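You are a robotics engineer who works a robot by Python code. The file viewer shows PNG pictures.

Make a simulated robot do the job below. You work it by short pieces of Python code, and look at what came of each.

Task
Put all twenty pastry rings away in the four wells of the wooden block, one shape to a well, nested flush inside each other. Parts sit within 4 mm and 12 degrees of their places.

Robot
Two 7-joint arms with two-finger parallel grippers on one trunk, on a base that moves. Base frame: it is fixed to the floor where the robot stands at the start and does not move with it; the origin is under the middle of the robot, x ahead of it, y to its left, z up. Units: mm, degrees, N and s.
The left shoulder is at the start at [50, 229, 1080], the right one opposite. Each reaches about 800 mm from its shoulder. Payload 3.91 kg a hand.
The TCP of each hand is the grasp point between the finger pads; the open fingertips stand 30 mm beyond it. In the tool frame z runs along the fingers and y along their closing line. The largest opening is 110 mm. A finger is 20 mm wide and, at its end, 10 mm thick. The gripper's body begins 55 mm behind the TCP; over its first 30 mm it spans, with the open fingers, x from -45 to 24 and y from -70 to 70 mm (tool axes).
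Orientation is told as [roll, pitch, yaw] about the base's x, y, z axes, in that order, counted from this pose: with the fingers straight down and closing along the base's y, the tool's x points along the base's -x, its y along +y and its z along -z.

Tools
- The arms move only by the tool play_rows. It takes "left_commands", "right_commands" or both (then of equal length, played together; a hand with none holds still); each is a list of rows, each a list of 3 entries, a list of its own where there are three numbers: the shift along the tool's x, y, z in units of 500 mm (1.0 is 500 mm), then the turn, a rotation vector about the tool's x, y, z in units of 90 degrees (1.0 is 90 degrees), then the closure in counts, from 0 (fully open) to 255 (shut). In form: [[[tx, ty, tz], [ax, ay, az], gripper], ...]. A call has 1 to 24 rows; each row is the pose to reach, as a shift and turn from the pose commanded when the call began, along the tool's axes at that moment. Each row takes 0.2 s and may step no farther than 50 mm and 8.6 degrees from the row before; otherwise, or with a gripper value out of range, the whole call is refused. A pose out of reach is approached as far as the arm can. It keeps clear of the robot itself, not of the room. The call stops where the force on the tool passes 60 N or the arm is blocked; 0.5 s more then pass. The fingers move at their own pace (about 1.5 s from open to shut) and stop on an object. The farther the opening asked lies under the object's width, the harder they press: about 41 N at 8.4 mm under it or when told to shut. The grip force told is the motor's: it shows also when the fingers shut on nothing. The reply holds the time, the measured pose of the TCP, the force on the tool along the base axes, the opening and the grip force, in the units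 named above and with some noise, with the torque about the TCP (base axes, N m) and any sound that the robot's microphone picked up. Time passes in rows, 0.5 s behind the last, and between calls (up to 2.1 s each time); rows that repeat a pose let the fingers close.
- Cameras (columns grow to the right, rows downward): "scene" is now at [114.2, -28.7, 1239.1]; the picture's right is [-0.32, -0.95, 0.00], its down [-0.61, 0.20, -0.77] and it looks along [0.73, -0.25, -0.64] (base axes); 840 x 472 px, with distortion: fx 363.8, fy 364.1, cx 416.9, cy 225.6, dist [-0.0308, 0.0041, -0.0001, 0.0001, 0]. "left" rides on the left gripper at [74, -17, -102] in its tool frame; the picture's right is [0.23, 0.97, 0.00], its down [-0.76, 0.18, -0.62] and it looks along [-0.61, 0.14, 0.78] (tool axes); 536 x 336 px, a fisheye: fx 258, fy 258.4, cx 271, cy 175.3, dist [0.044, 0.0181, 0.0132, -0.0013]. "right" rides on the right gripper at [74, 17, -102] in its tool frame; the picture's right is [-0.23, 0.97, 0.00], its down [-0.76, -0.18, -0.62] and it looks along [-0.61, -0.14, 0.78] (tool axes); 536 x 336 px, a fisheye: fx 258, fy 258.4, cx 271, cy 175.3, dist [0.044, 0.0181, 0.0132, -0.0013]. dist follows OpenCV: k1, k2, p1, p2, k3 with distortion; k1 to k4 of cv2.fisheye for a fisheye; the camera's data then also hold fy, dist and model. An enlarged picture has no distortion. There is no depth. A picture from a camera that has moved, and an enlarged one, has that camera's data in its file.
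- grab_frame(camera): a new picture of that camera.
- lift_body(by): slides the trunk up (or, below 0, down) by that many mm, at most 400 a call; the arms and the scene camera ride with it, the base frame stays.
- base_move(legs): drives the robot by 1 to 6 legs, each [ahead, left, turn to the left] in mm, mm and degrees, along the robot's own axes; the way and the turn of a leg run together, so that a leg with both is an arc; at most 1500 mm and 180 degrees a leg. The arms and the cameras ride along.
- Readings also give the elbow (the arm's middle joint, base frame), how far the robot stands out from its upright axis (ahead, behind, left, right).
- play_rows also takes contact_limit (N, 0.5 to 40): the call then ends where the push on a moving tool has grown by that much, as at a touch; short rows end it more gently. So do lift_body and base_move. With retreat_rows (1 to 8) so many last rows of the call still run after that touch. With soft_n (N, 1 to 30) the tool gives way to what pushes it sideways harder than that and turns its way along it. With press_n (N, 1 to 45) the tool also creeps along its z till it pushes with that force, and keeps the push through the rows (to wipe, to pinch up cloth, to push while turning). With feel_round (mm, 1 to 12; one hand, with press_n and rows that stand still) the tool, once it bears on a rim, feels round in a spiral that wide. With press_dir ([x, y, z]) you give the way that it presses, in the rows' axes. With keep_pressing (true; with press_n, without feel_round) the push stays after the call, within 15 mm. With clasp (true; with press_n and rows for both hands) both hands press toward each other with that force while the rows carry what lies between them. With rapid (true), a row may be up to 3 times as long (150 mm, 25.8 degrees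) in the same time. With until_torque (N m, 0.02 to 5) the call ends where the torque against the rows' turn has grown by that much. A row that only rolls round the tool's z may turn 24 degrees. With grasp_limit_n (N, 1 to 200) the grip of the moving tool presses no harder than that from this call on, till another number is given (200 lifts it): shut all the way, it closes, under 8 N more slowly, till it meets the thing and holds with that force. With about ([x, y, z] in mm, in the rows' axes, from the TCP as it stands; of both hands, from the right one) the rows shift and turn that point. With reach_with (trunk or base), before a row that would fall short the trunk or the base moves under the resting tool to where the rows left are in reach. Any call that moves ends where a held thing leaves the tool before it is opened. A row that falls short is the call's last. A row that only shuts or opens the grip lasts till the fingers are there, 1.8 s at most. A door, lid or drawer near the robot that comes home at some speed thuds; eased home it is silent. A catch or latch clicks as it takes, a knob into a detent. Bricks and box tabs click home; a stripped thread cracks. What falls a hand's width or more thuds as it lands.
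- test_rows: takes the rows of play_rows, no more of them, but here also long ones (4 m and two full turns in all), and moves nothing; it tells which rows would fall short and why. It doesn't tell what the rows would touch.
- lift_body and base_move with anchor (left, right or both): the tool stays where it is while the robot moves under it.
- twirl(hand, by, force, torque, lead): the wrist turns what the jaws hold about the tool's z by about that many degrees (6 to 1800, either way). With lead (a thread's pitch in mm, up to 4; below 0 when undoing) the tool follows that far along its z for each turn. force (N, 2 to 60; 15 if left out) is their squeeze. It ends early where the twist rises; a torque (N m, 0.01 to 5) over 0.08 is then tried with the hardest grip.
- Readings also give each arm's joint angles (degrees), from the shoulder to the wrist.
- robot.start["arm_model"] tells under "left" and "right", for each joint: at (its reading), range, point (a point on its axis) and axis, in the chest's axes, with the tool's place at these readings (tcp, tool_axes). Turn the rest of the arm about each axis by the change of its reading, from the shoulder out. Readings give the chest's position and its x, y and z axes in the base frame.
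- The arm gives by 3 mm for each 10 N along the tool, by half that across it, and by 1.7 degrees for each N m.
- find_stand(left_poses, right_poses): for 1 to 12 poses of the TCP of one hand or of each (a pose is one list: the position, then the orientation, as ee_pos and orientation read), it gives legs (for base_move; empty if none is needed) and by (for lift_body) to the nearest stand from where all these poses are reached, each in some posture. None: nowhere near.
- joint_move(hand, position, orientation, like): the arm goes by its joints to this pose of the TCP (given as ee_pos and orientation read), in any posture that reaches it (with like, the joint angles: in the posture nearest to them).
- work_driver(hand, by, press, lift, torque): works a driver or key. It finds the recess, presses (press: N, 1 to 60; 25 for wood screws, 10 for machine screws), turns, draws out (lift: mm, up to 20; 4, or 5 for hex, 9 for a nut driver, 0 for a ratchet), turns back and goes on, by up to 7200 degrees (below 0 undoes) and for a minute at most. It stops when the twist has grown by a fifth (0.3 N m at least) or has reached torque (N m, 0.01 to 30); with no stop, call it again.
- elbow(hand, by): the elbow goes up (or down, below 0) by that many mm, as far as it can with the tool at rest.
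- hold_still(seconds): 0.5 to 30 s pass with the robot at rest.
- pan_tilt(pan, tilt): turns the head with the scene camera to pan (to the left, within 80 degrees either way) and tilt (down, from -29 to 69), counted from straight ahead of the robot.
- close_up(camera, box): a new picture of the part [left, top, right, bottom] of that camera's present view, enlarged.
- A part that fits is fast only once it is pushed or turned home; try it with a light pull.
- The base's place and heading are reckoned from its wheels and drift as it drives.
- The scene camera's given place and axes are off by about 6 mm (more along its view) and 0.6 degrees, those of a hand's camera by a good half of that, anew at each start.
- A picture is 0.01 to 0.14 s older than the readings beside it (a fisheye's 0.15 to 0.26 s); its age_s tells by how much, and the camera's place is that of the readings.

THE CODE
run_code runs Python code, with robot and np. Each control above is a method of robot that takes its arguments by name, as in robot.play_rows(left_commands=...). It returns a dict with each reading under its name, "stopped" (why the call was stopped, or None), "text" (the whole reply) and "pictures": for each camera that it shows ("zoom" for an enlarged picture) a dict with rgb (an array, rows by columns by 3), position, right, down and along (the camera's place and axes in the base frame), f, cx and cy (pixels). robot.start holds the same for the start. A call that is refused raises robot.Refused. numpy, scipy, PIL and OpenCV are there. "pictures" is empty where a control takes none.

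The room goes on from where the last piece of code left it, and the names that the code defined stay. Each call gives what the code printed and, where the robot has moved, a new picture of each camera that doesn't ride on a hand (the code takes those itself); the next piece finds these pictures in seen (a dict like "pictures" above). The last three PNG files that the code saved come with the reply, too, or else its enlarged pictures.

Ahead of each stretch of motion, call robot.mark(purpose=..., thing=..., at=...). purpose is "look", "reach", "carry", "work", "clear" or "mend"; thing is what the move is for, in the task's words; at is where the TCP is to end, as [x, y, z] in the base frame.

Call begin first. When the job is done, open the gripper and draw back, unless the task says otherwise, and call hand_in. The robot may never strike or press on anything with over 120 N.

Request:
begin()

```text
The code runs in /workdir/runs/start0.
time_s: 0.0
left_ee_pos: [481.2, -5.4, 1109.1]
left_orientation: [0.0, 0.1, 0.1]
left_wrist_force: [-0.1, 0.5, 0.2]
left_wrist_torque: [-0.01, -0.02, 0.01]
left_opening: 110.2
left_finger_force: 0.1
left_joint angles: [111.9, 5.5, -81.5, 64.6, -74.0, 108.4, -116.5]
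left_elbow: [335.7, 239.8, 1200.7]
right_ee_pos: [356.9, -372.5, 1105.9]
right_orientation: [0.0, 0.0, 0.0]
right_wrist_force: [-0.2, 0.4, 0.4]
right_wrist_torque: [-0.01, 0.01, 0.0]
right_opening: 110.3
right_finger_force: 0.0
right_joint angles: [-5.8, 121.4, 25.4, 105.2, -54.8, 97.4, -153.6]
right_elbow: [84.2, -490.9, 1246.3]
trunk travel left (down, up): [-300.0, 203.0]
robot x, y, heading: [-0.6, 1.2, -0.0]
stands out: [526.0, 295.0, 305.0, 562.0]
chest position: [-0.3, 0.5, 1079.1]
chest axes: [[1.0, 0.0, 0.0], [0.0, 1.0, 0.0], [0.0, 0.0, 1.0]]
head pan, tilt: [-18.6, 39.9]
at 0 s; pictures: scene
```

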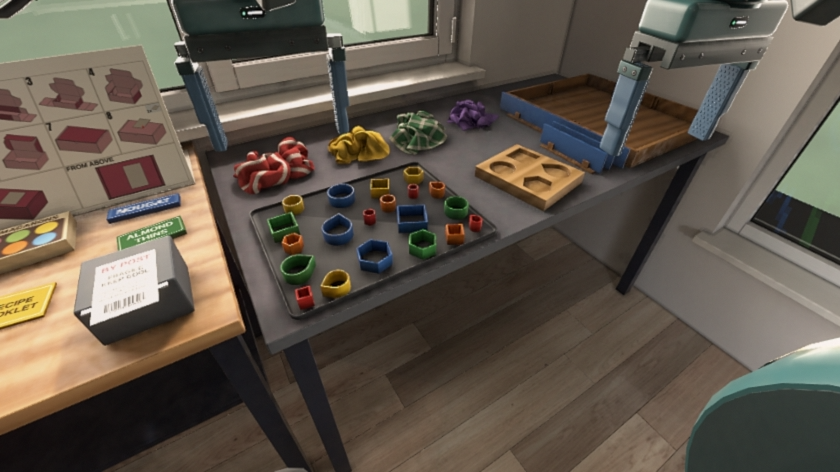

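```python
import numpy as np, cv2, json
from PIL import Image
print(robot.start.keys())
for k,v in robot.start.items():
    if k not in('pictures','text'): print(k, v)
p=robot.start['pictures']['scene']
print({k:v for k,v in p.items() if k!='rgb'})
r=robot.close_up(camera='scene',box=[240,150,510,330])
z=r['pictures']['zoom']; print({k:v for k,v in z.items() if k!='rgb'}, z['rgb'].shape)
Image.fromarray(z['rgb']).save('z1.png')
r=robot.close_up(camera='scene',box=[460,130,600,220])
z2=r['pictures']['zoom']; print({k:v for k,v in z2.items() if k!='rgb'}, z2['rgb'].shape)
Image.fromarray(z2['rgb']).save('z2.png')
a=robot.grab_frame(camera='left')['pictures']; b=robot.grab_frame(camera='right')['pictures']
print(a.keys())
print({k:v for k,v in a['left'].items() if k!='rgb'})
Image.fromarray(np.hstack([a['left']['rgb'],b['right']['rgb']])).save('h.png')
```

```text
dict_keys(['stopped', 'text', 'time_s', 'left_ee_pos', 'left_orientation', 'left_wrist_force', 'left_wrist_torque', 'left_opening', 'left_finger_force', 'left_joint angles', 'left_elbow', 'right_ee_pos', 'right_orientation', 'right_wrist_force', 'right_wrist_torque', 'right_opening', 'right_finger_force', 'right_joint angles', 'right_elbow', 'trunk travel left (down, up)', 'robot x, y, heading', 'stands out', 'chest position', 'chest axes', 'head pan, tilt', 'pictures', 'arm_model'])
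stopped None
time_s 0.0
left_ee_pos [481.2, -5.4, 1109.1]
left_orientation [0.0, 0.1, 0.1]
left_wrist_force [-0.1, 0.5, 0.2]
left_wrist_torque [-0.01, -0.02, 0.01]
left_opening 110.2
left_finger_force 0.1
left_joint angles [111.9, 5.5, -81.5, 64.6, -74.0, 108.4, -116.5]
left_elbow [335.7, 239.8, 1200.7]
right_ee_pos [356.9, -372.5, 1105.9]
right_orientation [0.0, 0.0, 0.0]
right_wrist_force [-0.2, 0.4, 0.4]
right_wrist_torque [-0.01, 0.01, 0.0]
right_opening 110.3
right_finger_force 0.0
right_joint angles [-5.8, 121.4, 25.4, 105.2, -54.8, 97.4, -153.6]
right_elbow [84.2, -490.9, 1246.3]
trunk travel left (down, up) [-300.0, 203.0]
robot x, y, heading [-0.6, 1.2, -0.0]
stands out [526.0, 295.0, 305.0, 562.0]
chest position [-0.3, 0.5, 1079.1]
chest axes [[1.0, 0.0, 0.0], [0.0, 1.0, 0.0], [0.0, 0.0, 1.0]]
head pan, tilt [-18.6, 39.9]
arm_model {'left': {'at': [111.94, 5.51, -81.45, 64.63, -74.0, 108.4, -116.52], 'range': [[-66.0, 170.0], [-23.0, 147.0], [-147.0, 147.0], [2.0, 144.0], [-164.0, 164.0], [-115.0, 115.0], [-172.0, 172.0]], 'point': [[50.0, 164.6, 0.0], [50.0, 229.0, 0.0], [135.9, 237.9, 34.6], [336.9, 239.1, 118.8], [394.1, 167.8, 154.4], [480.7, -5.2, 218.8], [480.8, -5.3, 163.8]], 'axis': [[0.0, -1.0, 0.0], [-0.3737, 0.0, 0.9275], [-0.9233, -0.096, -0.372], [0.3828, -0.148, -0.9119], [-0.4249, 0.8483, -0.316], [0.894, 0.448, 0.0004], [-0.0005, 0.0002, 1.0]], 'slides': [False, False, False, False, False, False, False], 'tcp': [480.8, -5.3, 28.8], 'tool_axes': [[-1.0, -0.0017, -0.0005], [-0.0017, 1.0, -0.0002], [0.0005, -0.0002, -1.0]]}, 'right': {'at': [-5.8, 121.39, 25.42, 105.23, -54.81, 97.35, -153.62], 'range': [[-66.0, 170.0], [-23.0, 147.0], [-147.0, 147.0], [2.0, 144.0], [-164.0, 164.0], [-115.0, 115.0], [-172.0, 172.0]], 'point': [[50.0, -164.6, 0.0],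 [50.0, -229.0, 0.0], [54.9, -308.4, 48.2], [85.0, -489.2, 166.1], [176.3, -462.2, 189.8], [357.6, -372.5, 215.8], [357.6, -372.5, 160.8]], 'axis': [[0.0, -1.0, 0.0], [-0.9949, 0.0, 0.101], [0.0526, -0.8536, 0.5182], [-0.3492, 0.4704, 0.8104], [0.8889, 0.4399, 0.1277], [-0.4435, 0.8963, -0.0002], [-0.0002, -0.0003, -1.0]], 'slides': [False, False, False, False, False, False, False], 'tcp': [357.6, -372.5, 25.8], 'tool_axes': [[-1.0, 0.0009, 0.0002], [0.0009, 1.0, -0.0003], [-0.0002, -0.0003, -1.0]]}}
{'position': array([ 114.2,  -28.7, 1239.1]), 'right': array([-0.3196, -0.9475,  0.    ]), 'down': array([-0.6074,  0.2049, -0.7675]), 'along': array([ 0.7272, -0.2453, -0.641 ]), 'f': 363.8, 'cx': 416.9, 'cy': 225.6, 'fy': 364.1, 'dist': array([-0.0308,  0.0041, -0.0001,  0.0001,  0.    ]), 'model': 'radial', 'age_s': 0.02}
{'position': array([ 114.2,  -28.7, 1239.1]), 'right': array([-0.3196, -0.9475,  0.    ]), 'down': array([-0.6074,  0.2049, -0.7675]), 'along': array([ 0.7272, -0.2453, -0.641 ]), 'f': 950.9, 'cx': 531.2, 'cy': 199.1, 'age_s': 0.02} (475, 840, 3)
{'position': array([ 114.2,  -28.7, 1239.1]), 'right': array([-0.3196, -0.9475,  0.    ]), 'down': array([-0.6074,  0.2049, -0.7675]), 'along': array([ 0.7272, -0.2453, -0.641 ]), 'f': 1901.9, 'cx': -176.0, 'cy': 503.7, 'age_s': 0.02} (475, 840, 3)
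dict_keys(['left'])
{'position': array([ 406.2,  -22.7, 1209.2]), 'right': array([-2.284e-01,  9.736e-01, -9.000e-04]), 'down': array([0.7607, 0.1791, 0.624 ]), 'along': array([ 0.6077,  0.1418, -0.7815]), 'f': 258.0, 'cx': 271.0, 'cy': 175.3, 'fy': 258.4, 'dist': array([ 0.044 ,  0.0181,  0.0132, -0.0013]), 'model': 'fisheye', 'age_s': 0.235}
at 0 s; pictures: z1.png, z2.png, h.png
```

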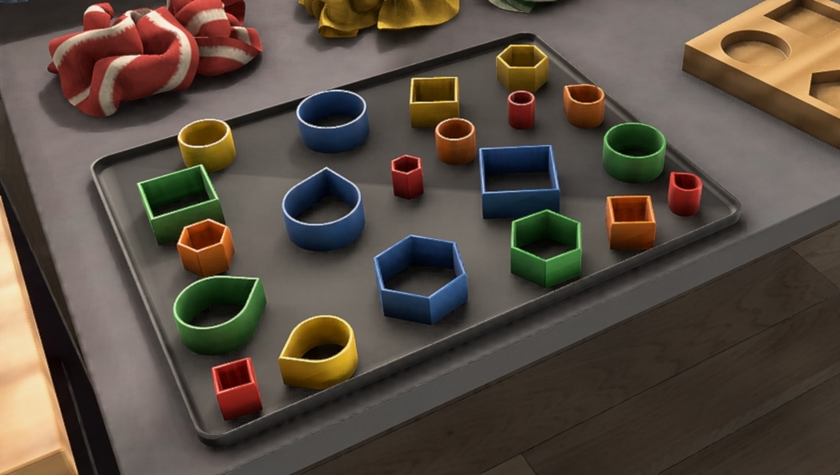

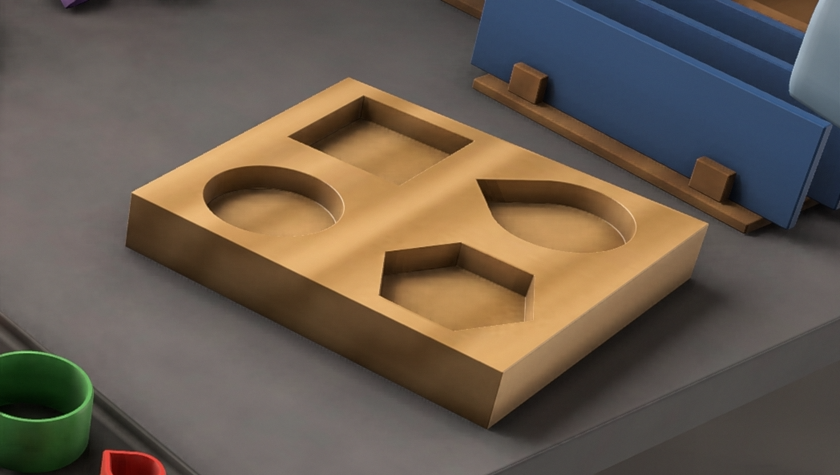

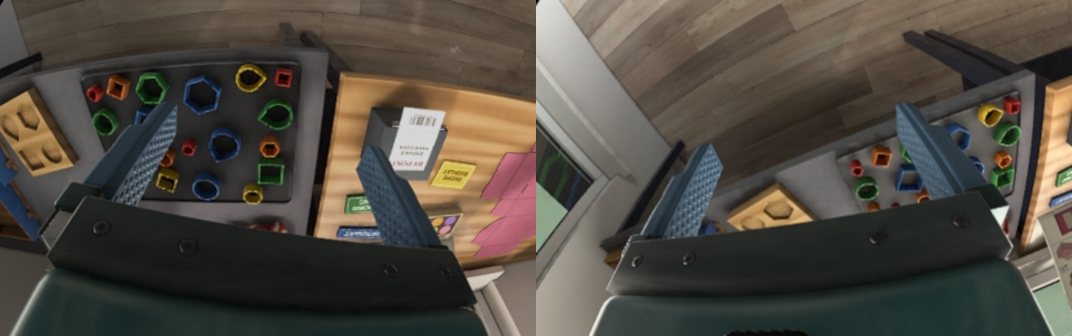

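```python
import pickle
from scipy.spatial.transform import Rotation as Rot
from scipy.optimize import least_squares
def meta(p): return {k:v for k,v in p.items() if k!='rgb'}
def zoom(cam,box,name=None):
    z=robot.close_up(camera=cam,box=[int(b) for b in box])['pictures']['zoom']
    if name: Image.fromarray(z['rgb']).save(name)
    return z
L1=zoom('left',[70,40,330,220],'l1.png'); print(meta(L1),L1['rgb'].shape)
L2=zoom('left',[0,70,130,200],'l2.png'); print(meta(L2),L2['rgb'].shape)
R1=zoom('right',[170,160,300,245],'r1.png'); print(meta(R1),R1['rgb'].shape)
S1=z; S2=z2
import os; print(os.getcwd())
```

```text
{'position': array([ 406.2,  -22.7, 1209.2]), 'right': array([-2.284e-01,  9.736e-01, -9.000e-04]), 'down': array([0.7607, 0.1791, 0.624 ]), 'along': array([ 0.6077,  0.1418, -0.7815]), 'f': 418.6, 'cx': 430.3, 'cy': 368.4, 'age_s': 0.235} (536, 536, 3)
{'position': array([ 406.2,  -22.7, 1209.2]), 'right': array([-2.284e-01,  9.736e-01, -9.000e-04]), 'down': array([0.7607, 0.1791, 0.624 ]), 'along': array([ 0.6077,  0.1418, -0.7815]), 'f': 542.5, 'cx': 860.8, 'cy': 397.8, 'age_s': 0.235} (536, 536, 3)
{'position': array([ 283.7, -354.3, 1207.2]), 'right': array([2.278e-01, 9.737e-01, 8.000e-04]), 'down': array([ 0.7611, -0.1785,  0.6236]), 'along': array([ 0.6074, -0.1415, -0.7817]), 'f': 1004.2, 'cx': 420.1, 'cy': 154.2, 'age_s': 0.215} (536, 536, 3)
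/workdir/runs/start0
at 0 s; pictures: l1.png, l2.png, r1.png
```

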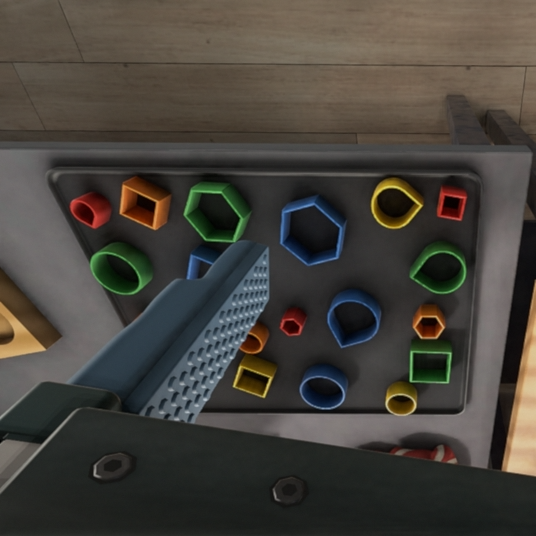

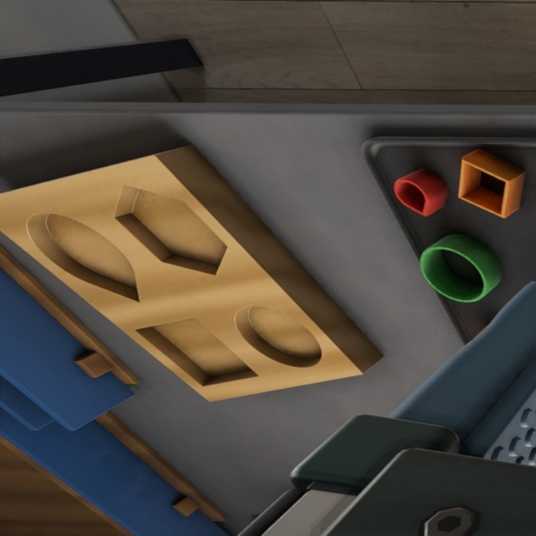

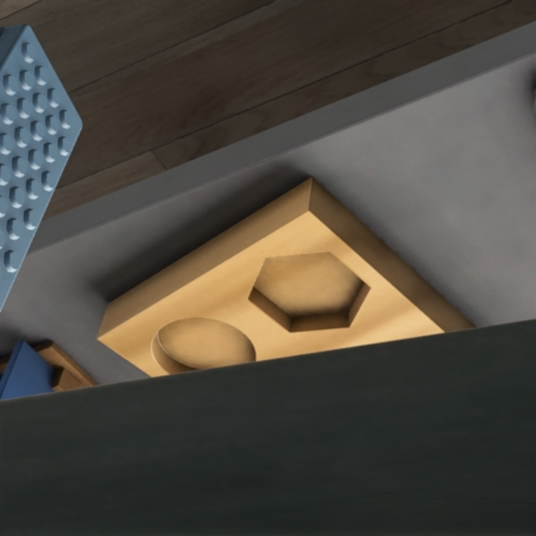

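```python
def ray(p,u,v):
    fx=p['f']; fy=p.get('fy',fx)
    if p.get('model')=='fisheye':
        K=np.array([[fx,0,p['cx']],[0,fy,p['cy']],[0,0,1.]])
        x,y=cv2.fisheye.undistortPoints(np.array([[[u,v]]],float),K,np.array(p['dist'],float))[0,0]
    elif p.get('model')=='radial':
        K=np.array([[fx,0,p['cx']],[0,fy,p['cy']],[0,0,1.]])
        x,y=cv2.undistortPoints(np.array([[[u,v]]],float),K,np.array(p['dist'],float))[0,0]
    else: x,y=(u-p['cx'])/fx,(v-p['cy'])/fy
    d=p['along']+x*p['right']+y*p['down']
    return np.array(p['position'],float),d/np.linalg.norm(d)
def onz(p,u,v,z):
    o,d=ray(p,u,v); return o+d*(z-o[2])/d[2]
def tri(obs):
    A=np.zeros((3,3));b=np.zeros(3);R=[]
    for p,u,v in obs:
        o,d=ray(p,u,v);M=np.eye(3)-np.outer(d,d);A+=M;b+=M@o;R.append((o,M))
    X=np.linalg.solve(A,b)
    return X.round(1),[round(float(np.linalg.norm(M@(X-o))),1) for o,M in R]
print('block near top',tri([(S2,502,373),(L2,156,154),(R1,308,210)]))
print('block near bot',tri([(S2,490,428),(L2,190,145),(R1,311,177)]))
print('block left top',tri([(S2,132,193),(L2,362,374)]))
print('block left bot',tri([(S2,126,246),(L2,383,356)]))
print('block far top',tri([(S2,349,78),(L2,210,401)]))
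print('block right top',tri([(S2,709,224),(R1,98,338)]))
print('tip drop',tri([(S2,476,179),(L2,138,301)]))
print('blue drop tip',tri([(S1,326,168),(L1,341,347)]))
print('green drop tip',tri([(S1,262,278),(L1,410,270)]))
print('yellow drop tip',tri([(S1,279,357),(L1,424,204)]))
print('green sq ',tri([(S1,138,183),(L1,452,380)]),tri([(S1,203,165),(L1,411,380)]))
```

```text
block near top (array([ 632.4, -501.3,  782.1]), [7.1, 4.1, 5.0])
block near bot (array([ 632.5, -502.6,  753.7]), [7.5, 4.9, 4.5])
block left top (array([ 830.9, -431.8,  766.8]), [5.6, 5.6])
block left bot (array([ 829.4, -431.2,  737.2]), [5.3, 5.3])
block far top (array([ 900.9, -592.6,  769. ]), [6.7, 6.7])
block right top (array([ 725.5, -678.1,  762.1]), [5.5, 5.5])
tip drop (array([ 776.6, -587.2,  777. ]), [6.7, 6.7])
blue drop tip (array([745.5, -64.7, 762.6]), [0.8, 0.8])
green drop tip (array([606. ,  -1. , 787.5]), [2.1, 2.1])
yellow drop tip (array([535.5,  -2.1, 784. ]), [2.9, 2.9])
green sq  (array([748.8,  81.3, 782.8]), [5.9, 5.9]) (array([774.5,  32.2, 768.3]), [3.8, 3.8])
at 0 s; pictures: none, as the robot has not moved
```

```python
L3=zoom('left',[200,60,300,160],'l1.png'); print(meta(L3),L3['rgb'].shape)
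S3=zoom('scene',[265,230,405,315],'z1.png'); print(meta(S3),S3['rgb'].shape)
S4=zoom('scene',[355,160,495,240],'z2.png'); print(meta(S4),S4['rgb'].shape)
P0=robot.start['pictures']['scene']
for nm,(u,v) in dict(tabFL=(266,343),tabFR=(728,137),tabBR=(556,75),tabBL=(205,152)).items():
    print(nm,onz(P0,u,v,750).round())
for nm,(u,v) in dict(trayFL=(205,445),trayFR=(742,212),trayBR=(530,30),trayBL=(88,162)).items():
    print(nm,onz(S1,u,v,758).round())
for nm,(u,v) in dict(n=(502,373),l=(132,193),f=(349,78),r=(709,224)).items():
    print(nm,onz(S2,u,v,778).round())
```

```text
{'position': array([ 406.2,  -22.7, 1209.2]), 'right': array([-2.284e-01,  9.736e-01, -9.000e-04]), 'down': array([0.7607, 0.1791, 0.624 ]), 'along': array([ 0.6077,  0.1418, -0.7815]), 'f': 1260.8, 'cx': 380.8, 'cy': 610.5, 'age_s': 0.235} (536, 536, 3)
{'position': array([ 114.2,  -28.7, 1239.1]), 'right': array([-0.3196, -0.9475,  0.    ]), 'down': array([-0.6074,  0.2049, -0.7675]), 'along': array([ 0.7272, -0.2453, -0.641 ]), 'f': 2016.9, 'cx': 877.1, 'cy': -24.5, 'age_s': 0.02} (475, 840, 3)
{'position': array([ 114.2,  -28.7, 1239.1]), 'right': array([-0.3196, -0.9475,  0.    ]), 'down': array([-0.6074,  0.2049, -0.7675]), 'along': array([ 0.7272, -0.2453, -0.641 ]), 'f': 2156.3, 'cx': 371.5, 'cy': 389.0, 'age_s': 0.02} (475, 840, 3)
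tabFL [479.  91. 750.]
tabFR [  765. -1251.   750.]
tabBR [ 1422. -1091.   750.]
tabBL [1165.  245.  750.]
trayFL [504.  47. 758.]
trayFR [ 593. -363.  758.]
trayBR [ 911. -296.  758.]
trayBL [823. 120. 758.]
n [ 628. -497.  778.]
l [ 807. -415.  778.]
f [ 876. -572.  778.]
r [ 697. -654.  778.]
at 0 s; pictures: l1.png, z1.png, z2.png
```

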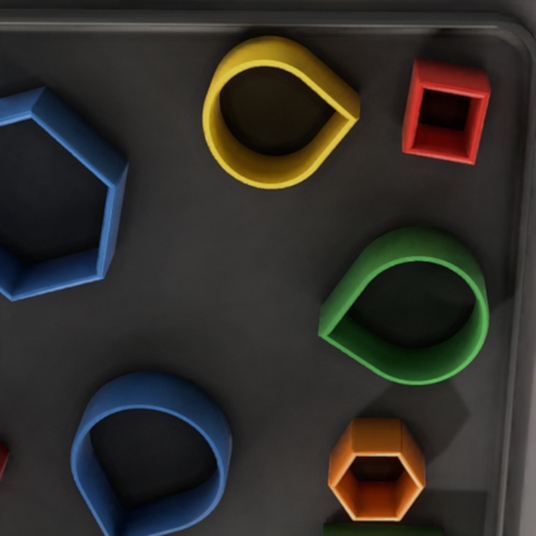

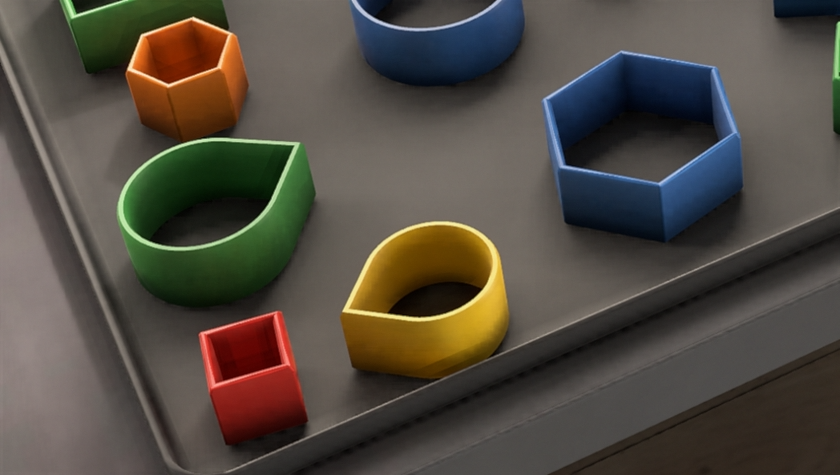

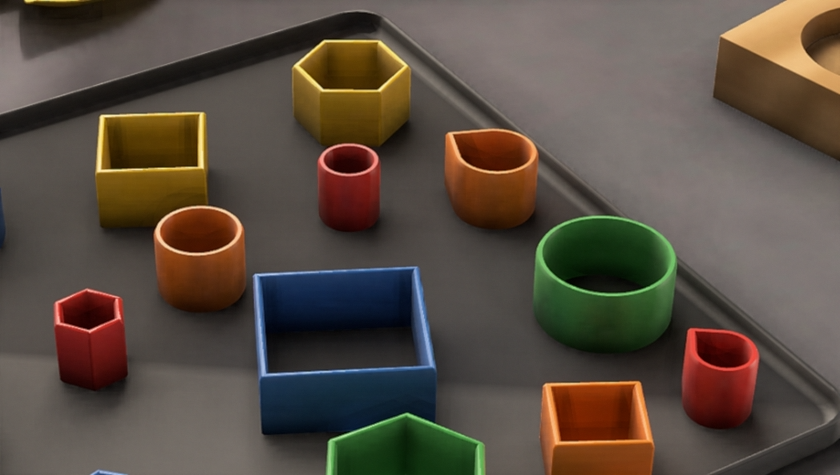

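```python
lib = r'''
import numpy as np, cv2
from PIL import Image
from scipy.spatial.transform import Rotation as Rot
from scipy.optimize import least_squares
from scipy import ndimage as ndi
COL=['red','orange','yellow','green','blue']
SH=['circle','square','hex','drop']
def outline(shape,r,n=96,k=1.414):
    """points and outward normals; yaw 0: flats face +x (square, hex), tip at +x (drop)"""
    if shape=='circle':
        a=(np.arange(n)+.5)*2*np.pi/n; N=np.c_[np.cos(a),np.sin(a)]; return r*N,N
    if shape in('square','hex'):
        m=4 if shape=='square' else 6; q=n//m; P=[];N=[]
        for i in range(m):
            a=2*np.pi*i/m; nn=np.array([np.cos(a),np.sin(a)]); t=np.array([-nn[1],nn[0]])
            s=((np.arange(q)+.5)/q*2-1)*np.tan(np.pi/m)*0.85
            P.append(r*(nn+s[:,None]*t)); N.append(np.tile(nn,(q,1)))
        return np.vstack(P),np.vstack(N)
    a0=np.arccos(1/k); q=n//6; m=n-2*q
    a=a0+(np.arange(m)+.5)/m*(2*np.pi-2*a0); N=np.c_[np.cos(a),np.sin(a)]
    s=((np.arange(q)+.5)/q*0.9)[:,None]; tip=np.array([k,0]); n1=np.array([np.cos(a0),np.sin(a0)]); n2=n1*[1,-1]
    P=np.vstack([(n1+(tip-n1)*s)[::-1],N,n2+(tip-n2)*s])
    return r*P,np.vstack([np.tile(n1,(q,1)),N,np.tile(n2,(q,1))])
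def poly(shape,r,k=1.414):
    if shape=='circle':
        a=np.arange(64)*2*np.pi/64; return r*np.c_[np.cos(a),np.sin(a)]
    if shape in('square','hex'):
        m=4 if shape=='square' else 6; a=(np.arange(m)+.5)*2*np.pi/m; return r/np.cos(np.pi/m)*np.c_[np.cos(a),np.sin(a)]
    a0=np.arccos(1/k); a=np.linspace(a0,2*np.pi-a0,48); return r*np.vstack([[k,0],np.c_[np.cos(a),np.sin(a)]])
def R2(deg):
    c,s=np.cos(np.radians(deg)),np.sin(np.radians(deg)); return np.array([[c,-s],[s,c]])
def campose(p,corr=None):
    R=np.c_[p['right'],p['down'],p['along']].astype(float); u,_,vt=np.linalg.svd(R); R=u@vt
    o=np.array(p['position'],float)
    if corr is not None:
        o=o+R@corr[:3]; R=R@Rot.from_rotvec(np.radians(corr[3:6])).as_matrix()
    return o,R
def projc(p,Xc):
    x=Xc[...,0]/Xc[...,2]; y=Xc[...,1]/Xc[...,2]; fx=p['f']; fy=p.get('fy',fx)
    if p.get('model')=='fisheye':
        r=np.hypot(x,y)+1e-12; th=np.arctan2(np.hypot(Xc[...,0],Xc[...,1]),Xc[...,2]); k=p['dist']
        td=th*(1+k[0]*th**2+k[1]*th**4+k[2]*th**6+k[3]*th**8); rr=np.hypot(Xc[...,0],Xc[...,1])+1e-12
        x=Xc[...,0]/rr*td; y=Xc[...,1]/rr*td
    elif p.get('model')=='radial':
        k=p['dist']; r2=x*x+y*y; s=1+k[0]*r2+k[1]*r2*r2; x,y=x*s,y*s
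    return np.stack([fx*x+p['cx'],fy*y+p['cy']],-1)
def proj(p,X,corr=None):
    o,R=campose(p,corr); return projc(p,(np.asarray(X,float)-o)@R)
def lift(P,z): return np.c_[P,np.full(len(P),z)]
def draw(img,uv,col,closed=True,th=1):
    cv2.polylines(img,[np.round(uv*16).astype(np.int32)],closed,col,th,cv2.LINE_AA,4)
'''
open('lib.py','w').write(lib); exec(lib)
clicks={('yellow','circle'):(206,135),('blue','circle'):(332,107),('yellow','square'):(434,89),('yellow','hex'):(522,55),('red','circle'):(521,96),('orange','drop'):(584,92),('orange','circle'):(455,127),('red','hex'):(407,162),('green','square'):(178,188),('blue','drop'):(323,200),('blue','square'):(518,167),('green','circle'):(634,138),('red','drop'):(685,180),('orange','square'):(630,209),('green','hex'):(546,234),('blue','hex'):(420,266),('orange','hex'):(205,235),('green','drop'):(217,303),('yellow','drop'):(319,340),('red','square'):(234,375)}
ZT=780
for k,(u,v) in clicks.items(): 
    X=onz(S1,u,v,ZT); print(k,X.round(), (R2(-12)@X[:2]).round())
def d(p,a,b,z=ZT): return round(float(np.linalg.norm(onz(p,*a,z)-onz(p,*b,z))),1)
print('blue sq',d(S4,(254,274),(419,267)),d(S4,(259,377),(436,368)),d(S4,(254,274),(259,377)))
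print('yellow sq',d(S4,(100,114),(206,112)),d(S4,(96,172),(207,168)))
print('orange sq',d(S4,(543,383),(641,381)))
print('red sq',d(S3,(199,332),(281,311)),d(S3,(212,387),(296,364)))
print('green c',d(S4,(535,255),(677,255)),'orange c',d(S4,(155,230),(244,230)),'red c',d(S4,(318,160),(379,160)))
for i in range(5):
    a=robot.grab_frame(camera='left'); print(a['pictures']['left']['position'],a['pictures']['left']['along'],a.get('left_ee_pos'),a.get('time_s'))
```

```text
('yellow', 'circle') [798.  22. 780.] [ 785. -144.]
('blue', 'circle') [805. -83. 780.] [ 770. -248.]
('yellow', 'square') [ 805. -172.  780.] [ 751. -335.]
('yellow', 'hex') [ 834. -262.  780.] [ 761. -430.]
('red', 'circle') [ 770. -241.  780.] [ 703. -395.]
('orange', 'drop') [ 758. -294.  780.] [ 680. -446.]
('orange', 'circle') [ 743. -174.  780.] [ 691. -325.]
('red', 'hex') [ 710. -126.  780.] [ 668. -271.]
('green', 'square') [734.  47. 780.] [ 728. -107.]
('blue', 'drop') [684. -56. 780.] [ 658. -197.]
('blue', 'square') [ 676. -207.  780.] [ 618. -343.]
('green', 'circle') [ 682. -309.  780.] [ 603. -444.]
('red', 'drop') [ 619. -324.  780.] [ 538. -446.]
('orange', 'square') [ 601. -270.  780.] [ 531. -389.]
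('green', 'hex') [ 594. -202.  780.] [ 539. -321.]
('blue', 'hex') [ 591. -108.  780.] [ 556. -229.]
('orange', 'hex') [672.  31. 780.] [ 664. -109.]
('green', 'drop') [600.  28. 780.] [592. -97.]
('yellow', 'drop') [545. -31. 780.] [ 527. -144.]
('red', 'square') [533.  23. 780.] [526. -88.]
blue sq 58.8 59.5 57.5
yellow sq 41.5 41.8
orange sq 32.8
red sq 23.6 23.6
green c 51.0 orange c 32.4 red c 23.2
[ 406.2  -22.7 1209.2] [ 0.6077  0.1418 -0.7815] None None
[ 406.2  -22.7 1209.2] [ 0.6077  0.1418 -0.7815] None None
[ 406.2  -22.7 1209.2] [ 0.6077  0.1418 -0.7815] None None
[ 406.2  -22.7 1209.2] [ 0.6077  0.1418 -0.7815] None None
[ 406.2  -22.7 1209.2] [ 0.6077  0.1418 -0.7815] None None
at 0 s; pictures: none, as the robot has not moved
```

```python
lib2 = r'''
def prep(p,s=1.0):
    key='_g%g'%s
    if key not in p:
        im=np.sqrt(p['rgb'].astype(np.float32)/255)*255
        p[key]=np.stack([ndi.gaussian_filter(im[...,c],s) for c in range(3)],-1)
    return p[key]
def samp(im,uv):
    m=uv.reshape(-1,1,2).astype(np.float32)
    out=[cv2.remap(im,m[i:i+30000,:,0],m[i:i+30000,:,1],cv2.INTER_LINEAR,borderMode=cv2.BORDER_REPLICATE) for i in range(0,len(m),30000)]
    return np.concatenate(out).reshape(uv.shape[:-1]+(-1,))
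def ring_pts(shape,x,y,yaw,r,z,n=72,k=1.414):
    P,N=outline(shape,r,n,k); R=R2(yaw); return lift(P@R.T+[x,y],z),lift(N@R.T,0)
def img_normals(p,X,N,corr):
    T=np.c_[-N[:,1],N[:,0],np.zeros(len(N))]
    uv=proj(p,X,corr); t=proj(p,X+T*0.2,corr)-uv; t/=np.linalg.norm(t,axis=1)[:,None]
    n=np.c_[t[:,1],-t[:,0]]; dn=proj(p,X+N*0.2,corr)-uv; sg=np.sign((n*dn).sum(1)); 
    return uv,n*sg[:,None],np.abs((n*dn).sum(1))/0.2
def inside(p,uv,m=4):
    h,w=p['rgb'].shape[:2]; return (uv[:,0]>m)&(uv[:,0]<w-m)&(uv[:,1]>m)&(uv[:,1]<h-m)
def gradmag(p,uv,n,s=1.0):
    im=prep(p,s); return np.linalg.norm(samp(im,uv+n*0.7)-samp(im,uv-n*0.7),axis=-1)/1.4
def find_edges(p,uv,n,w,s=1.0):
    d=np.arange(-w,w+.01,0.25); q=uv[:,None]+d[None,:,None]*n[:,None]
    g=gradmag(p,q,np.broadcast_to(n[:,None],q.shape),s)
    pk=np.zeros(g.shape,bool); pk[:,1:-1]=(g[:,1:-1]>=g[:,:-2])&(g[:,1:-1]>g[:,2:])
    sc=np.where(pk,g*np.exp(-0.5*(d/(w*0.7))**2),0); i=sc.argmax(1); ar=np.arange(len(uv))
    return uv+d[i][:,None]*n, np.where(sc[ar,i]>0,g[ar,i],0)
def ring_score(p,shape,x,y,yaw,r,t,zt,zb,corr,s):
    tot=0
    o,_=campose(p,corr)
    for rr,z,near in((r,zt,0),(r-t,zt,0),(r,zb,1)):
        X,N=ring_pts(shape,x,y,yaw,rr,z,48); uv,n,_=img_normals(p,X,N,corr); ok=inside(p,uv)
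        if near: ok&=((o-X)*N).sum(1)>0
        if ok.any(): tot+=np.sqrt(gradmag(p,uv[ok],n[ok],s)).sum()
    return tot
'''
open('lib2.py','w').write(lib2); exec(lib2)
RAD=dict(zip(COL,[11.7,16.2,20.7,25.2,29.7]))
from scipy.optimize import minimize
SZ={}
rings={}
for k,(u,v) in clicks.items():
    X=onz(S1,u,v,ZT); uv=proj(P0,X+[0,0,-12]); 
    z=zoom('scene',[uv[0]-70,uv[1]-39,uv[0]+70,uv[1]+40]); SZ[k]=z
    per={'circle':1,'square':90,'hex':60,'drop':360}[k[1]]
    best=[]
    for yaw in np.arange(0,per,12):
        f=lambda q:-ring_score(z,k[1],q[0],q[1],q[2],RAD[k[0]],2,ZT,ZT-30,None,2.0)
        best.append((f([X[0],X[1],yaw]),yaw))
    best.sort(); res=[]
    for _,yaw in best[:3]:
        r=minimize(f,[X[0],X[1],yaw],method='Nelder-Mead',options=dict(initial_simplex=np.array([X[0],X[1],yaw])+np.vstack([np.zeros(3),np.diag([2,2,6])]),xatol=.1,fatol=.1))
        res.append((r.fun,r.x))
    res.sort(key=lambda a:a[0]); rings[k]=res[0][1]; print(k,res[0][1].round(1),round(res[0][0]))
im=cv2.resize(S1['rgb'],None,fx=2,fy=2,interpolation=cv2.INTER_CUBIC)
for k,q in rings.items():
    for z in (ZT,ZT-30):
        draw(im,proj(S1,lift(poly(k[1],RAD[k[0]])@R2(q[2]).T+q[:2],z))*2+.5,(255,255,255))
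Image.fromarray(im).save('o.png')
```

```text
('yellow', 'circle') [801.8  23.4   6.1] -510
('blue', 'circle') [803.5 -82.    3.6] -494
('yellow', 'square') [ 803.8 -171.2   75. ] -496
('yellow', 'hex') [ 832.2 -261.7   40.4] -469
('red', 'circle') [ 767.1 -239.7   12. ] -508
('orange', 'drop') [ 758.  -295.2  196.9] -417
('orange', 'circle') [ 740.9 -173.6    3.5] -522
('red', 'hex') [ 707.4 -124.5   79.6] -512
('green', 'square') [730.6  47.7  10.3] -502
('blue', 'drop') [685.  -54.7 -11.6] -472
('blue', 'square') [ 674.8 -206.7   76.1] -468
('green', 'circle') [ 679.5 -308.4    9.8] -409
('red', 'drop') [ 617.2 -326.1   32.2] -425
('orange', 'square') [ 600.6 -271.   -15.8] -474
('green', 'hex') [ 594.2 -201.6   13. ] -458
('blue', 'hex') [ 592.2 -107.7   27.6] -408
('orange', 'hex') [672.8  32.9  12.3] -556
('green', 'drop') [602.6  31.3  57.6] -425
('yellow', 'drop') [546.9 -32.  107.1] -504
('red', 'square') [533.7  24.2   2.6] -505
at 0 s; pictures: o.png
```

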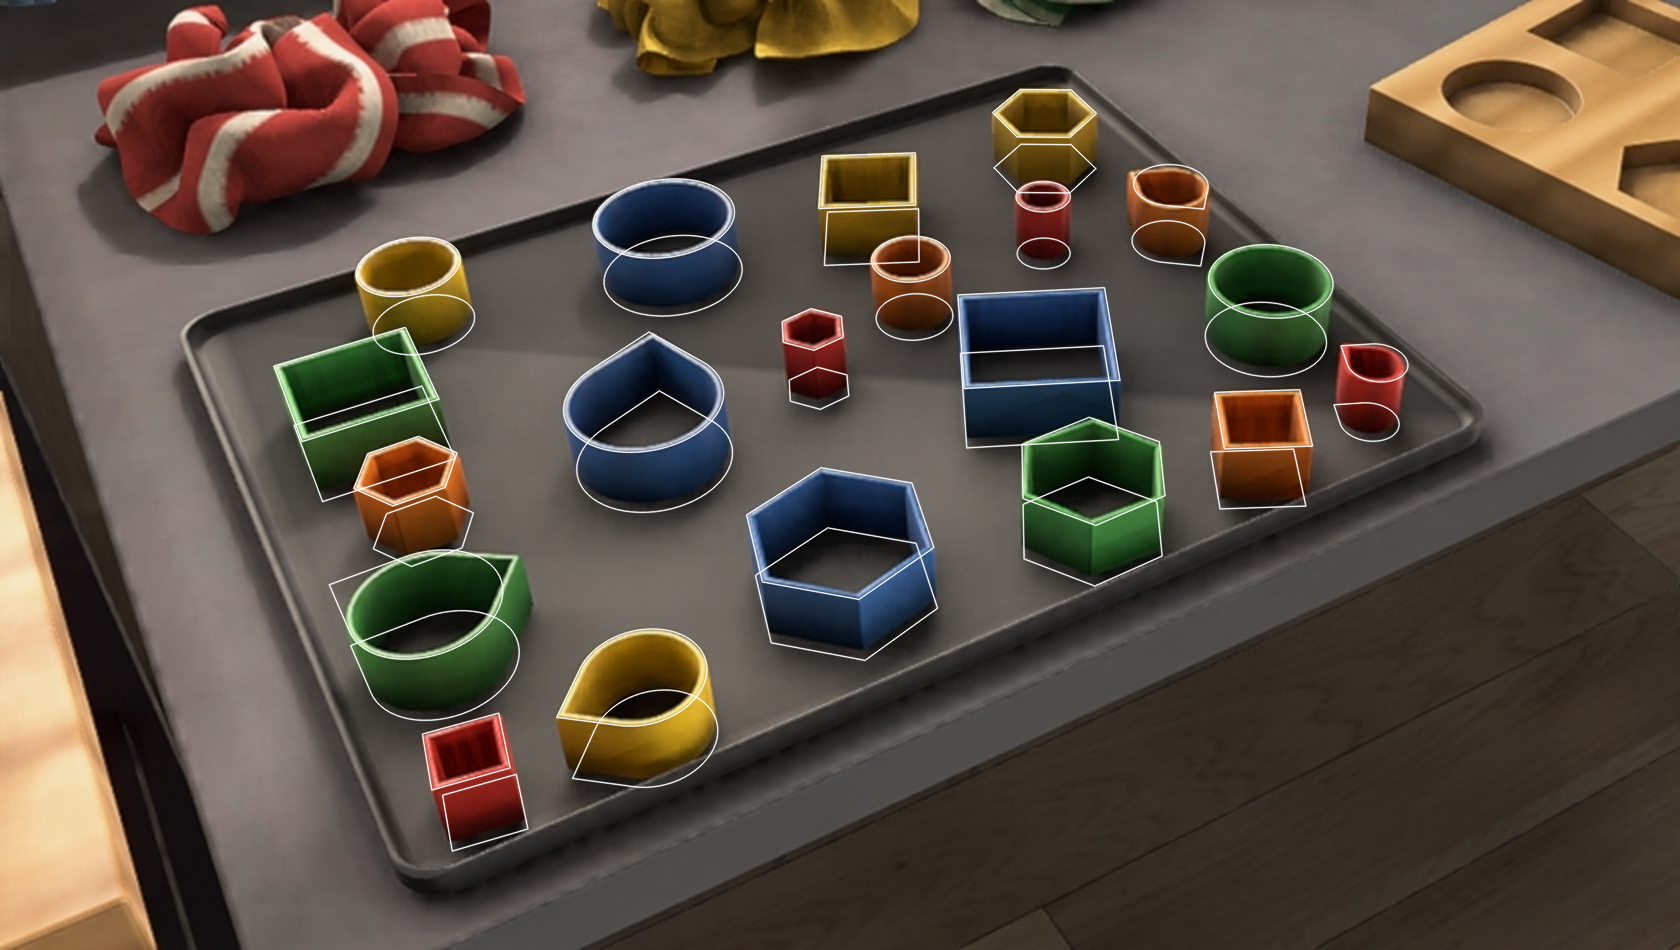

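```python
def tipyaw(k,uv):
    X=onz(S1,*uv,ZT); c=onz(S1,*clicks[k],ZT); return np.array([c[0],c[1],np.degrees(np.arctan2(*(X-c)[[1,0]]))])
rings[('orange','drop')]=tipyaw(('orange','drop'),(564,86))
rings[('green','drop')]=tipyaw(('green','drop'),(260,278))
rings[('red','drop')]=tipyaw(('red','drop'),(671,173))
def coarse(p,k,q0,zt,H,corr=None,s=2.0,step=(2,2,6),t=2):
    f=lambda q:-ring_score(p,k[1],q[0],q[1],q[2],RAD[k[0]],t,zt,zt-H,corr,s)
    q0=np.array(q0,float)
    r=minimize(f,q0,method='Nelder-Mead',options=dict(initial_simplex=q0+np.vstack([np.zeros(3),np.diag(step)]),xatol=.05,fatol=.1))
    return r.x,-r.fun
for k in rings: rings[k],sc=coarse(SZ[k],k,rings[k],ZT,25)
# left camera views
PL=robot.grab_frame(camera='left')['pictures']['left']
LZ={};ringsL={}
for k,q in rings.items():
    if k in [('blue','square'),('orange','circle'),('red','circle'),('orange','drop'),('yellow','hex')]: continue
    uv=proj(PL,[q[0],q[1],ZT-10]); z=zoom('left',[uv[0]-40,uv[1]-40,uv[0]+40,uv[1]+40]); LZ[k]=z
    c=[]
    for dx in np.arange(-15,16,2.5):
        for dy in np.arange(-15,16,2.5):
            c.append((ring_score(z,k[1],q[0]+dx,q[1]+dy,q[2],RAD[k[0]],2,ZT,ZT-25,None,3.0),dx,dy))
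    _,dx,dy=max(c); ringsL[k],sc=coarse(z,k,q+[dx,dy,0],ZT,25)
    print(k,q.round(1),(ringsL[k]-q).round(1),round(sc))
im=cv2.resize(L1['rgb'],None,fx=2,fy=2,interpolation=cv2.INTER_CUBIC)
for k,q in ringsL.items():
    for z in (ZT,ZT-25):
        draw(im,proj(L1,lift(poly(k[1],RAD[k[0]])@R2(q[2]).T+q[:2],z))*2+.5,(255,255,255))
Image.fromarray(im[250:900]).save('o.png')
```

```text
('yellow', 'circle') [801.8  23.5   5.6] [11.   5.9  1.7] 556
('blue', 'circle') [803.5 -82.    3.6] [13.4  1.7  5.8] 473
('yellow', 'square') [ 803.8 -171.2   75. ] [14.6 -1.8  0.5] 525
('red', 'hex') [ 707.3 -124.4   82.1] [ 8.6 -0.2 -3.2] 475
('green', 'square') [730.6  47.6  10.3] [ 7.8  7.4 -1.4] 453
('blue', 'drop') [684.9 -54.6 -12.6] [ 7.4  2.  -0.3] 388
('green', 'circle') [ 679.5 -308.4   11.4] [ 8.5 -7.7  8.1] 401
('red', 'drop') [ 616.8 -324.2   20.3] [ 6.5 -8.3  1.1] 439
('orange', 'square') [ 600.5 -270.9  -15.8] [ 5.  -6.  -0.1] 492
('green', 'hex') [ 594.2 -201.6   13. ] [ 4.1 -4.1 -2.9] 418
('blue', 'hex') [ 592.2 -107.7   27.6] [ 2.2  0.1 -0.1] 410
('orange', 'hex') [672.8  32.9  13.1] [ 5.3  5.9 -0.4] 569
('green', 'drop') [602.3  31.6 -67.3] [1.7 4.7 1.4] 402
('yellow', 'drop') [547.  -32.  107.1] [0.2 3.  0.1] 503
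('red', 'square') [533.7  24.2   2.6] [-0.7  4.4  0.7] 482
at 0 s; pictures: o.png
```

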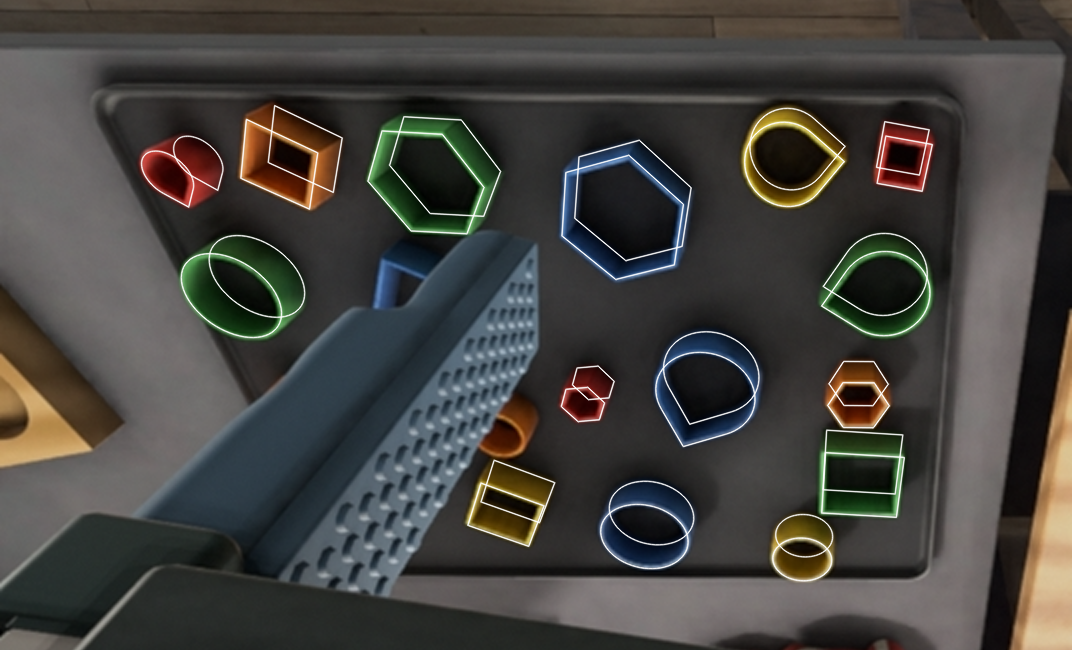

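```python
obs=[]
for k in ringsL:
    obs.append((k,proj(SZ[k],[*rings[k][:2],ZT]),proj(LZ[k],[*ringsL[k][:2],ZT])))
blk=[((502,373),(156,154),(308,210)),((132,193),(362,374),None),((349,78),(210,401),None),((709,224),None,(98,338)),((476,179),(138,301),None)]
def rayc(p,uv,corr):
    o,R=campose(p,corr); d=R@np.array([(uv[0]-p['cx'])/p['f'],(uv[1]-p['cy'])/p['f'],1]); return o,d
def onzc(p,uv,z,corr):
    o,d=rayc(p,uv,corr); return o+d*(z-o[2])/d[2]
def res(x):
    cs,cl,cr=x[:6],x[6:12],x[12:18]; zt,zb=x[18:20]; r=[]
    for k,a,b in obs: r+=list((onzc(SZ[k],a,zt,cs)-onzc(LZ[k],b,zt,cl))[:2]/0.7)
    for a,b,c in blk:
        A=onzc(S2,a,zb,cs)
        if b: r+=list((A-onzc(L2,b,zb,cl))[:2]/1.5)
        if c: r+=list((A-onzc(R1,c,zb,cr))[:2]/1.5)
    r+=list(cs/[4,4,7,.4,.4,.4])+list(cl/[2,2,3,.25,.25,.25])+list(cr/[2,2,3,.25,.25,.25])
    return np.array(r)
s=least_squares(res,np.r_[np.zeros(18),780,780]); print(s.x.round(2),np.sqrt(np.mean(s.fun**2)), np.sqrt(np.diag(np.linalg.inv(s.jac.T@s.jac))).round(2))
CS0,CL0,ZT0,ZB0=s.x[:6],s.x[6:12],s.x[18],s.x[19]
R0={k:np.r_[onzc(SZ[k],proj(SZ[k],[*q[:2],ZT]),ZT0,CS0)[:2],q[2]] for k,q in rings.items()}
for k,q in R0.items(): print(k,q.round(1))
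for nm,uv in dict(n=(502,373),l=(132,193),f=(349,78),r=(709,224),sq1=(287,137),sq2=(363,96),sq3=(474,141),tip=(476,179),circ=(274,201),hx=(457,285),drop=(566,216),h1=(385,251),h2=(461,242),h3=(534,274)).items():
    print(nm,onzc(S2,uv,ZB0,CS0).round(1))
AM=robot.start['arm_model']
def fk(q,hand='left'):
    m=AM[hand]; T=np.eye(4); pts=[]
    for i in range(7):
        a=np.array(m['axis'][i]);a/=np.linalg.norm(a); pnt=np.array(m['point'][i]); R=Rot.from_rotvec(a*np.radians(q[i]-m['at'][i])).as_matrix()
        pts.append(T[:3,:3]@pnt+T[:3,3])
        M=np.eye(4);M[:3,:3]=R;M[:3,3]=pnt-R@pnt; T=T@M
    return T[:3,:3]@np.array(m['tcp'])+T[:3,3],T[:3,:3]@np.array(m['tool_axes']).T,np.array(pts)
print(fk(AM['left']['at'])[:2])
```

```text
[ 2.2000e-01 -2.6800e+00 -1.1150e+01  5.1000e-01 -1.3000e-01 -2.3000e-01
 -9.8000e-01  6.0000e-02  2.3500e+00  5.0000e-02 -5.0000e-02  1.0000e-02
  5.9000e-01 -8.2000e-01 -5.4000e-01  9.0000e-02  5.0000e-02 -0.0000e+00
  7.9306e+02  7.9172e+02] 0.5429596631620537 [2.23 2.47 3.31 0.15 0.18 0.16 1.77 1.78 2.65 0.21 0.17 0.18 1.94 1.78
 2.84 0.21 0.23 0.23 5.43 5.5 ]
('yellow', 'circle') [800.6  26.6   5.6]
('blue', 'circle') [803.5 -79.3   3.6]
('yellow', 'square') [ 804.8 -169.    75. ]
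('yellow', 'hex') [ 834.8 -260.3   41.5]
('red', 'circle') [ 768.2 -238.    12. ]
('orange', 'drop') [ 756.5 -293.5   35.7]
('orange', 'circle') [ 740.9 -171.5    3.5]
('red', 'hex') [ 706.3 -122.1   82.1]
('green', 'square') [728.2  50.4  10.3]
('blue', 'drop') [683.  -52.3 -12.6]
('blue', 'square') [ 673.8 -204.7   76.2]
('green', 'circle') [ 680.  -307.1   11.4]
('red', 'drop') [ 616.6 -323.    20.3]
('orange', 'square') [ 599.7 -269.4  -15.8]
('green', 'hex') [ 592.7 -199.8   13. ]
('blue', 'hex') [ 589.8 -105.7   27.6]
('orange', 'hex') [669.9  35.3  13.1]
('green', 'drop') [598.8  33.6 -67.3]
('yellow', 'drop') [543.6 -30.1 107.1]
('red', 'square') [529.7  25.9   2.6]
n [ 628.5 -496.2  791.7]
l [ 809.7 -414.5  791.7]
f [ 881.6 -573.2  791.7]
r [ 700.6 -655.5  791.7]
sq1 [ 835.3 -511.2  791.7]
sq2 [ 861.7 -569.6  791.7]
sq3 [ 802.8 -596.9  791.7]
tip [ 770.1 -576.6  791.7]
circ [ 782.  -474.7  791.7]
hx [ 692.2 -515.9  791.7]
drop [ 727.4 -597.   791.7]
h1 [ 726.9 -500.7  791.7]
h2 [ 722.8 -537.7  791.7]
h3 [ 689.3 -553.4  791.7]
(array([480.8,  -5.3,  28.8]), array([[-1.0e+00, -1.7e-03,  5.0e-04],
       [-1.7e-03,  1.0e+00, -2.0e-04],
       [-5.0e-04, -2.0e-04, -1.0e+00]]))
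at 0 s; pictures: none, as the robot has not moved
```

```python
for z in (0,200,300,400,600,760): print(z,onz(P0,290,469,z).round())
wells0={'circle':np.array([782,-474.7,24.3]),'square':np.array([819,-554,24.3]),'hex':np.array([692.2,-515.9,-5.7]),'drop':np.array([729,-595.5,24.3])}
poses=[[float(q[0]),float(q[1]),815.,0,0,120.] for k,q in R0.items() if k in [('yellow','circle'),('yellow','hex'),('red','square'),('orange','square'),('green','hex'),('green','square')]]+[[float(w[0]),float(w[1]),815.,0,0,120.] for w in wells0.values()]
print(robot.find_stand(left_poses=poses))
def toolR(yaw): return Rot.from_euler('z',yaw,degrees=True).as_matrix()@np.diag([-1.,1,-1])
lo,hi=np.array(AM['left']['range']).T
def ik(p,yaw,q0):
    Rt=toolR(yaw)
    def f(q):
        a,R,pts=fk(q); return np.r_[a-p,200*Rot.from_matrix(R@Rt.T).as_rotvec(),0.02*(pts[3,2]-60),0.3*((q-(lo+hi)/2)/((hi-lo)/2))**3]
    s=least_squares(f,np.clip(q0,lo+1,hi-1),bounds=(lo,hi)); return s.x,np.linalg.norm(s.fun[:6]),fk(s.x)[2][3]
st=np.array([357,-526]);hd=12
for nm,q in list(R0.items())+list(wells0.items()):
    pr=np.r_[R2(-hd)@(q[:2]-st),815-1080]
    qq,e,el=ik(pr,120,np.array([60,60,-50,90,-60,90,0.]))
    print(nm,pr.round(),qq.round(),round(e,1),el.round())
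Image.fromarray(zoom('scene',[200,380,420,472])['rgb']).save('o.png')
```

```text
0 [570. 217.   0.]
200 [496. 177. 200.]
300 [459. 157. 300.]
400 [423. 137. 400.]
600 [349.  98. 600.]
760 [290.  66. 760.]
{'stopped': None, 'text': 'legs: [[375.0, -525.0, 0.0]]\nby: 100.0', 'legs': [[375.0, -525.0, 0.0]], 'by': 100.0, 'pictures': {}}
('yellow', 'circle') [ 549.  448. -265.] [ 108.   43. -147.   59.  -52.   62.  -60.] 0.0 [279. 432.  56.]
('blue', 'circle') [ 530.  344. -265.] [ 108.   44. -135.   78.  -68.   62.  -37.] 0.0 [276. 434.  59.]
('yellow', 'square') [ 512.  256. -265.] [ 107.   39. -130.   87.  -74.   62.  -20.] 0.0 [293. 413.  59.]
('yellow', 'hex') [ 523.  161. -265.] [ 104.   26. -127.   83.  -71.   62.  -12.] 0.0 [330. 349.  59.]
('red', 'circle') [ 462.  196. -265.] [ 106.   38. -126.  101.  -81.   63.   -4.] 0.0 [297. 408.  59.]
('orange', 'drop') [ 439.  144. -265.] [ 105.   33. -123.  104.  -83.   63.    6.] 0.0 [314. 382.  59.]
('orange', 'circle') [ 449.  267. -265.] [ 109.   49. -130.  104.  -83.   63.  -12.] 0.0 [256. 454.  59.]
('red', 'hex') [ 426.  322. -265.] [ 115.   59. -136.  107.  -84.   63.  -18.] 0.0 [213. 487.  59.]
('green', 'square') [ 483.  487. -265.] [ 115.   58. -145.   75.  -66.   62.  -56.] 0.0 [213. 487.  58.]
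('blue', 'drop') [ 417.  396. -265.] [ 122.   66. -145.  103.  -83.   63.  -31.] 0.0 [172. 509.  58.]
('blue', 'square') [ 377.  248. -265.] [ 112.   55. -132.  121.  -91.   64.    1.] 0.0 [231. 475.  59.]
('green', 'circle') [ 361.  147. -265.] [ 106.   38. -124.  122.  -91.   63.   20.] 0.0 [297. 408.  60.]
('red', 'drop') [ 296.  145. -265.] [ 106.   39. -125.  135.  -98.   64.   33.] 0.0 [293. 414.  60.]
('orange', 'square') [ 291.  201. -265.] [ 111.   52. -132.  138. -101.   64.   24.] 0.0 [243. 465.  59.]
('green', 'hex') [ 298.  270. -265.] [ 122.   66. -145.  137.  -99.   64.    6.] 0.0 [173. 508.  58.]
('blue', 'hex') [ 315.  363. -265.] [ 130.   86. -147.  127.  -99.   75.  -19.] 0.0 [ 85. 538.   7.]
('orange', 'hex') [ 423.  484. -265.] [ 124.   72. -147.   91.  -79.   65.  -48.] 0.0 [150. 520.  46.]
('green', 'drop') [ 353.  497. -265.] [-15. 103. -10. 103. -82.  63. -48.] 0.0 [ 86. 532.  60.]
('yellow', 'drop') [ 286.  446. -265.] [ 28. 104. -53. 122. -92.  63. -37.] 0.0 [ 31. 533.  60.]
('red', 'square') [ 284.  504. -265.] [ 37. 106. -62. 113. -87.  63. -50.] 0.0 [ 17. 532.  60.]
circle [ 426.  -38. -265.] [ 103.    2. -119.   88.  -74.   62.   19.] 0.0 [355. 221.  59.]
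square [ 446. -123. -265.] [ 104.  -17. -126.   65.  -58.   62.    9.] 0.0 [336. 123.  58.]
hex [ 330.  -60. -265.] [ 103.   -1. -115.  104.  -83.   63.   39.] 0.0 [354. 208.  60.]
drop [ 349. -145. -265.] [ 103.  -17. -117.   82.  -71.   62.   31.] 0.0 [336. 124.  59.]
at 0 s; pictures: scene, o.png
```

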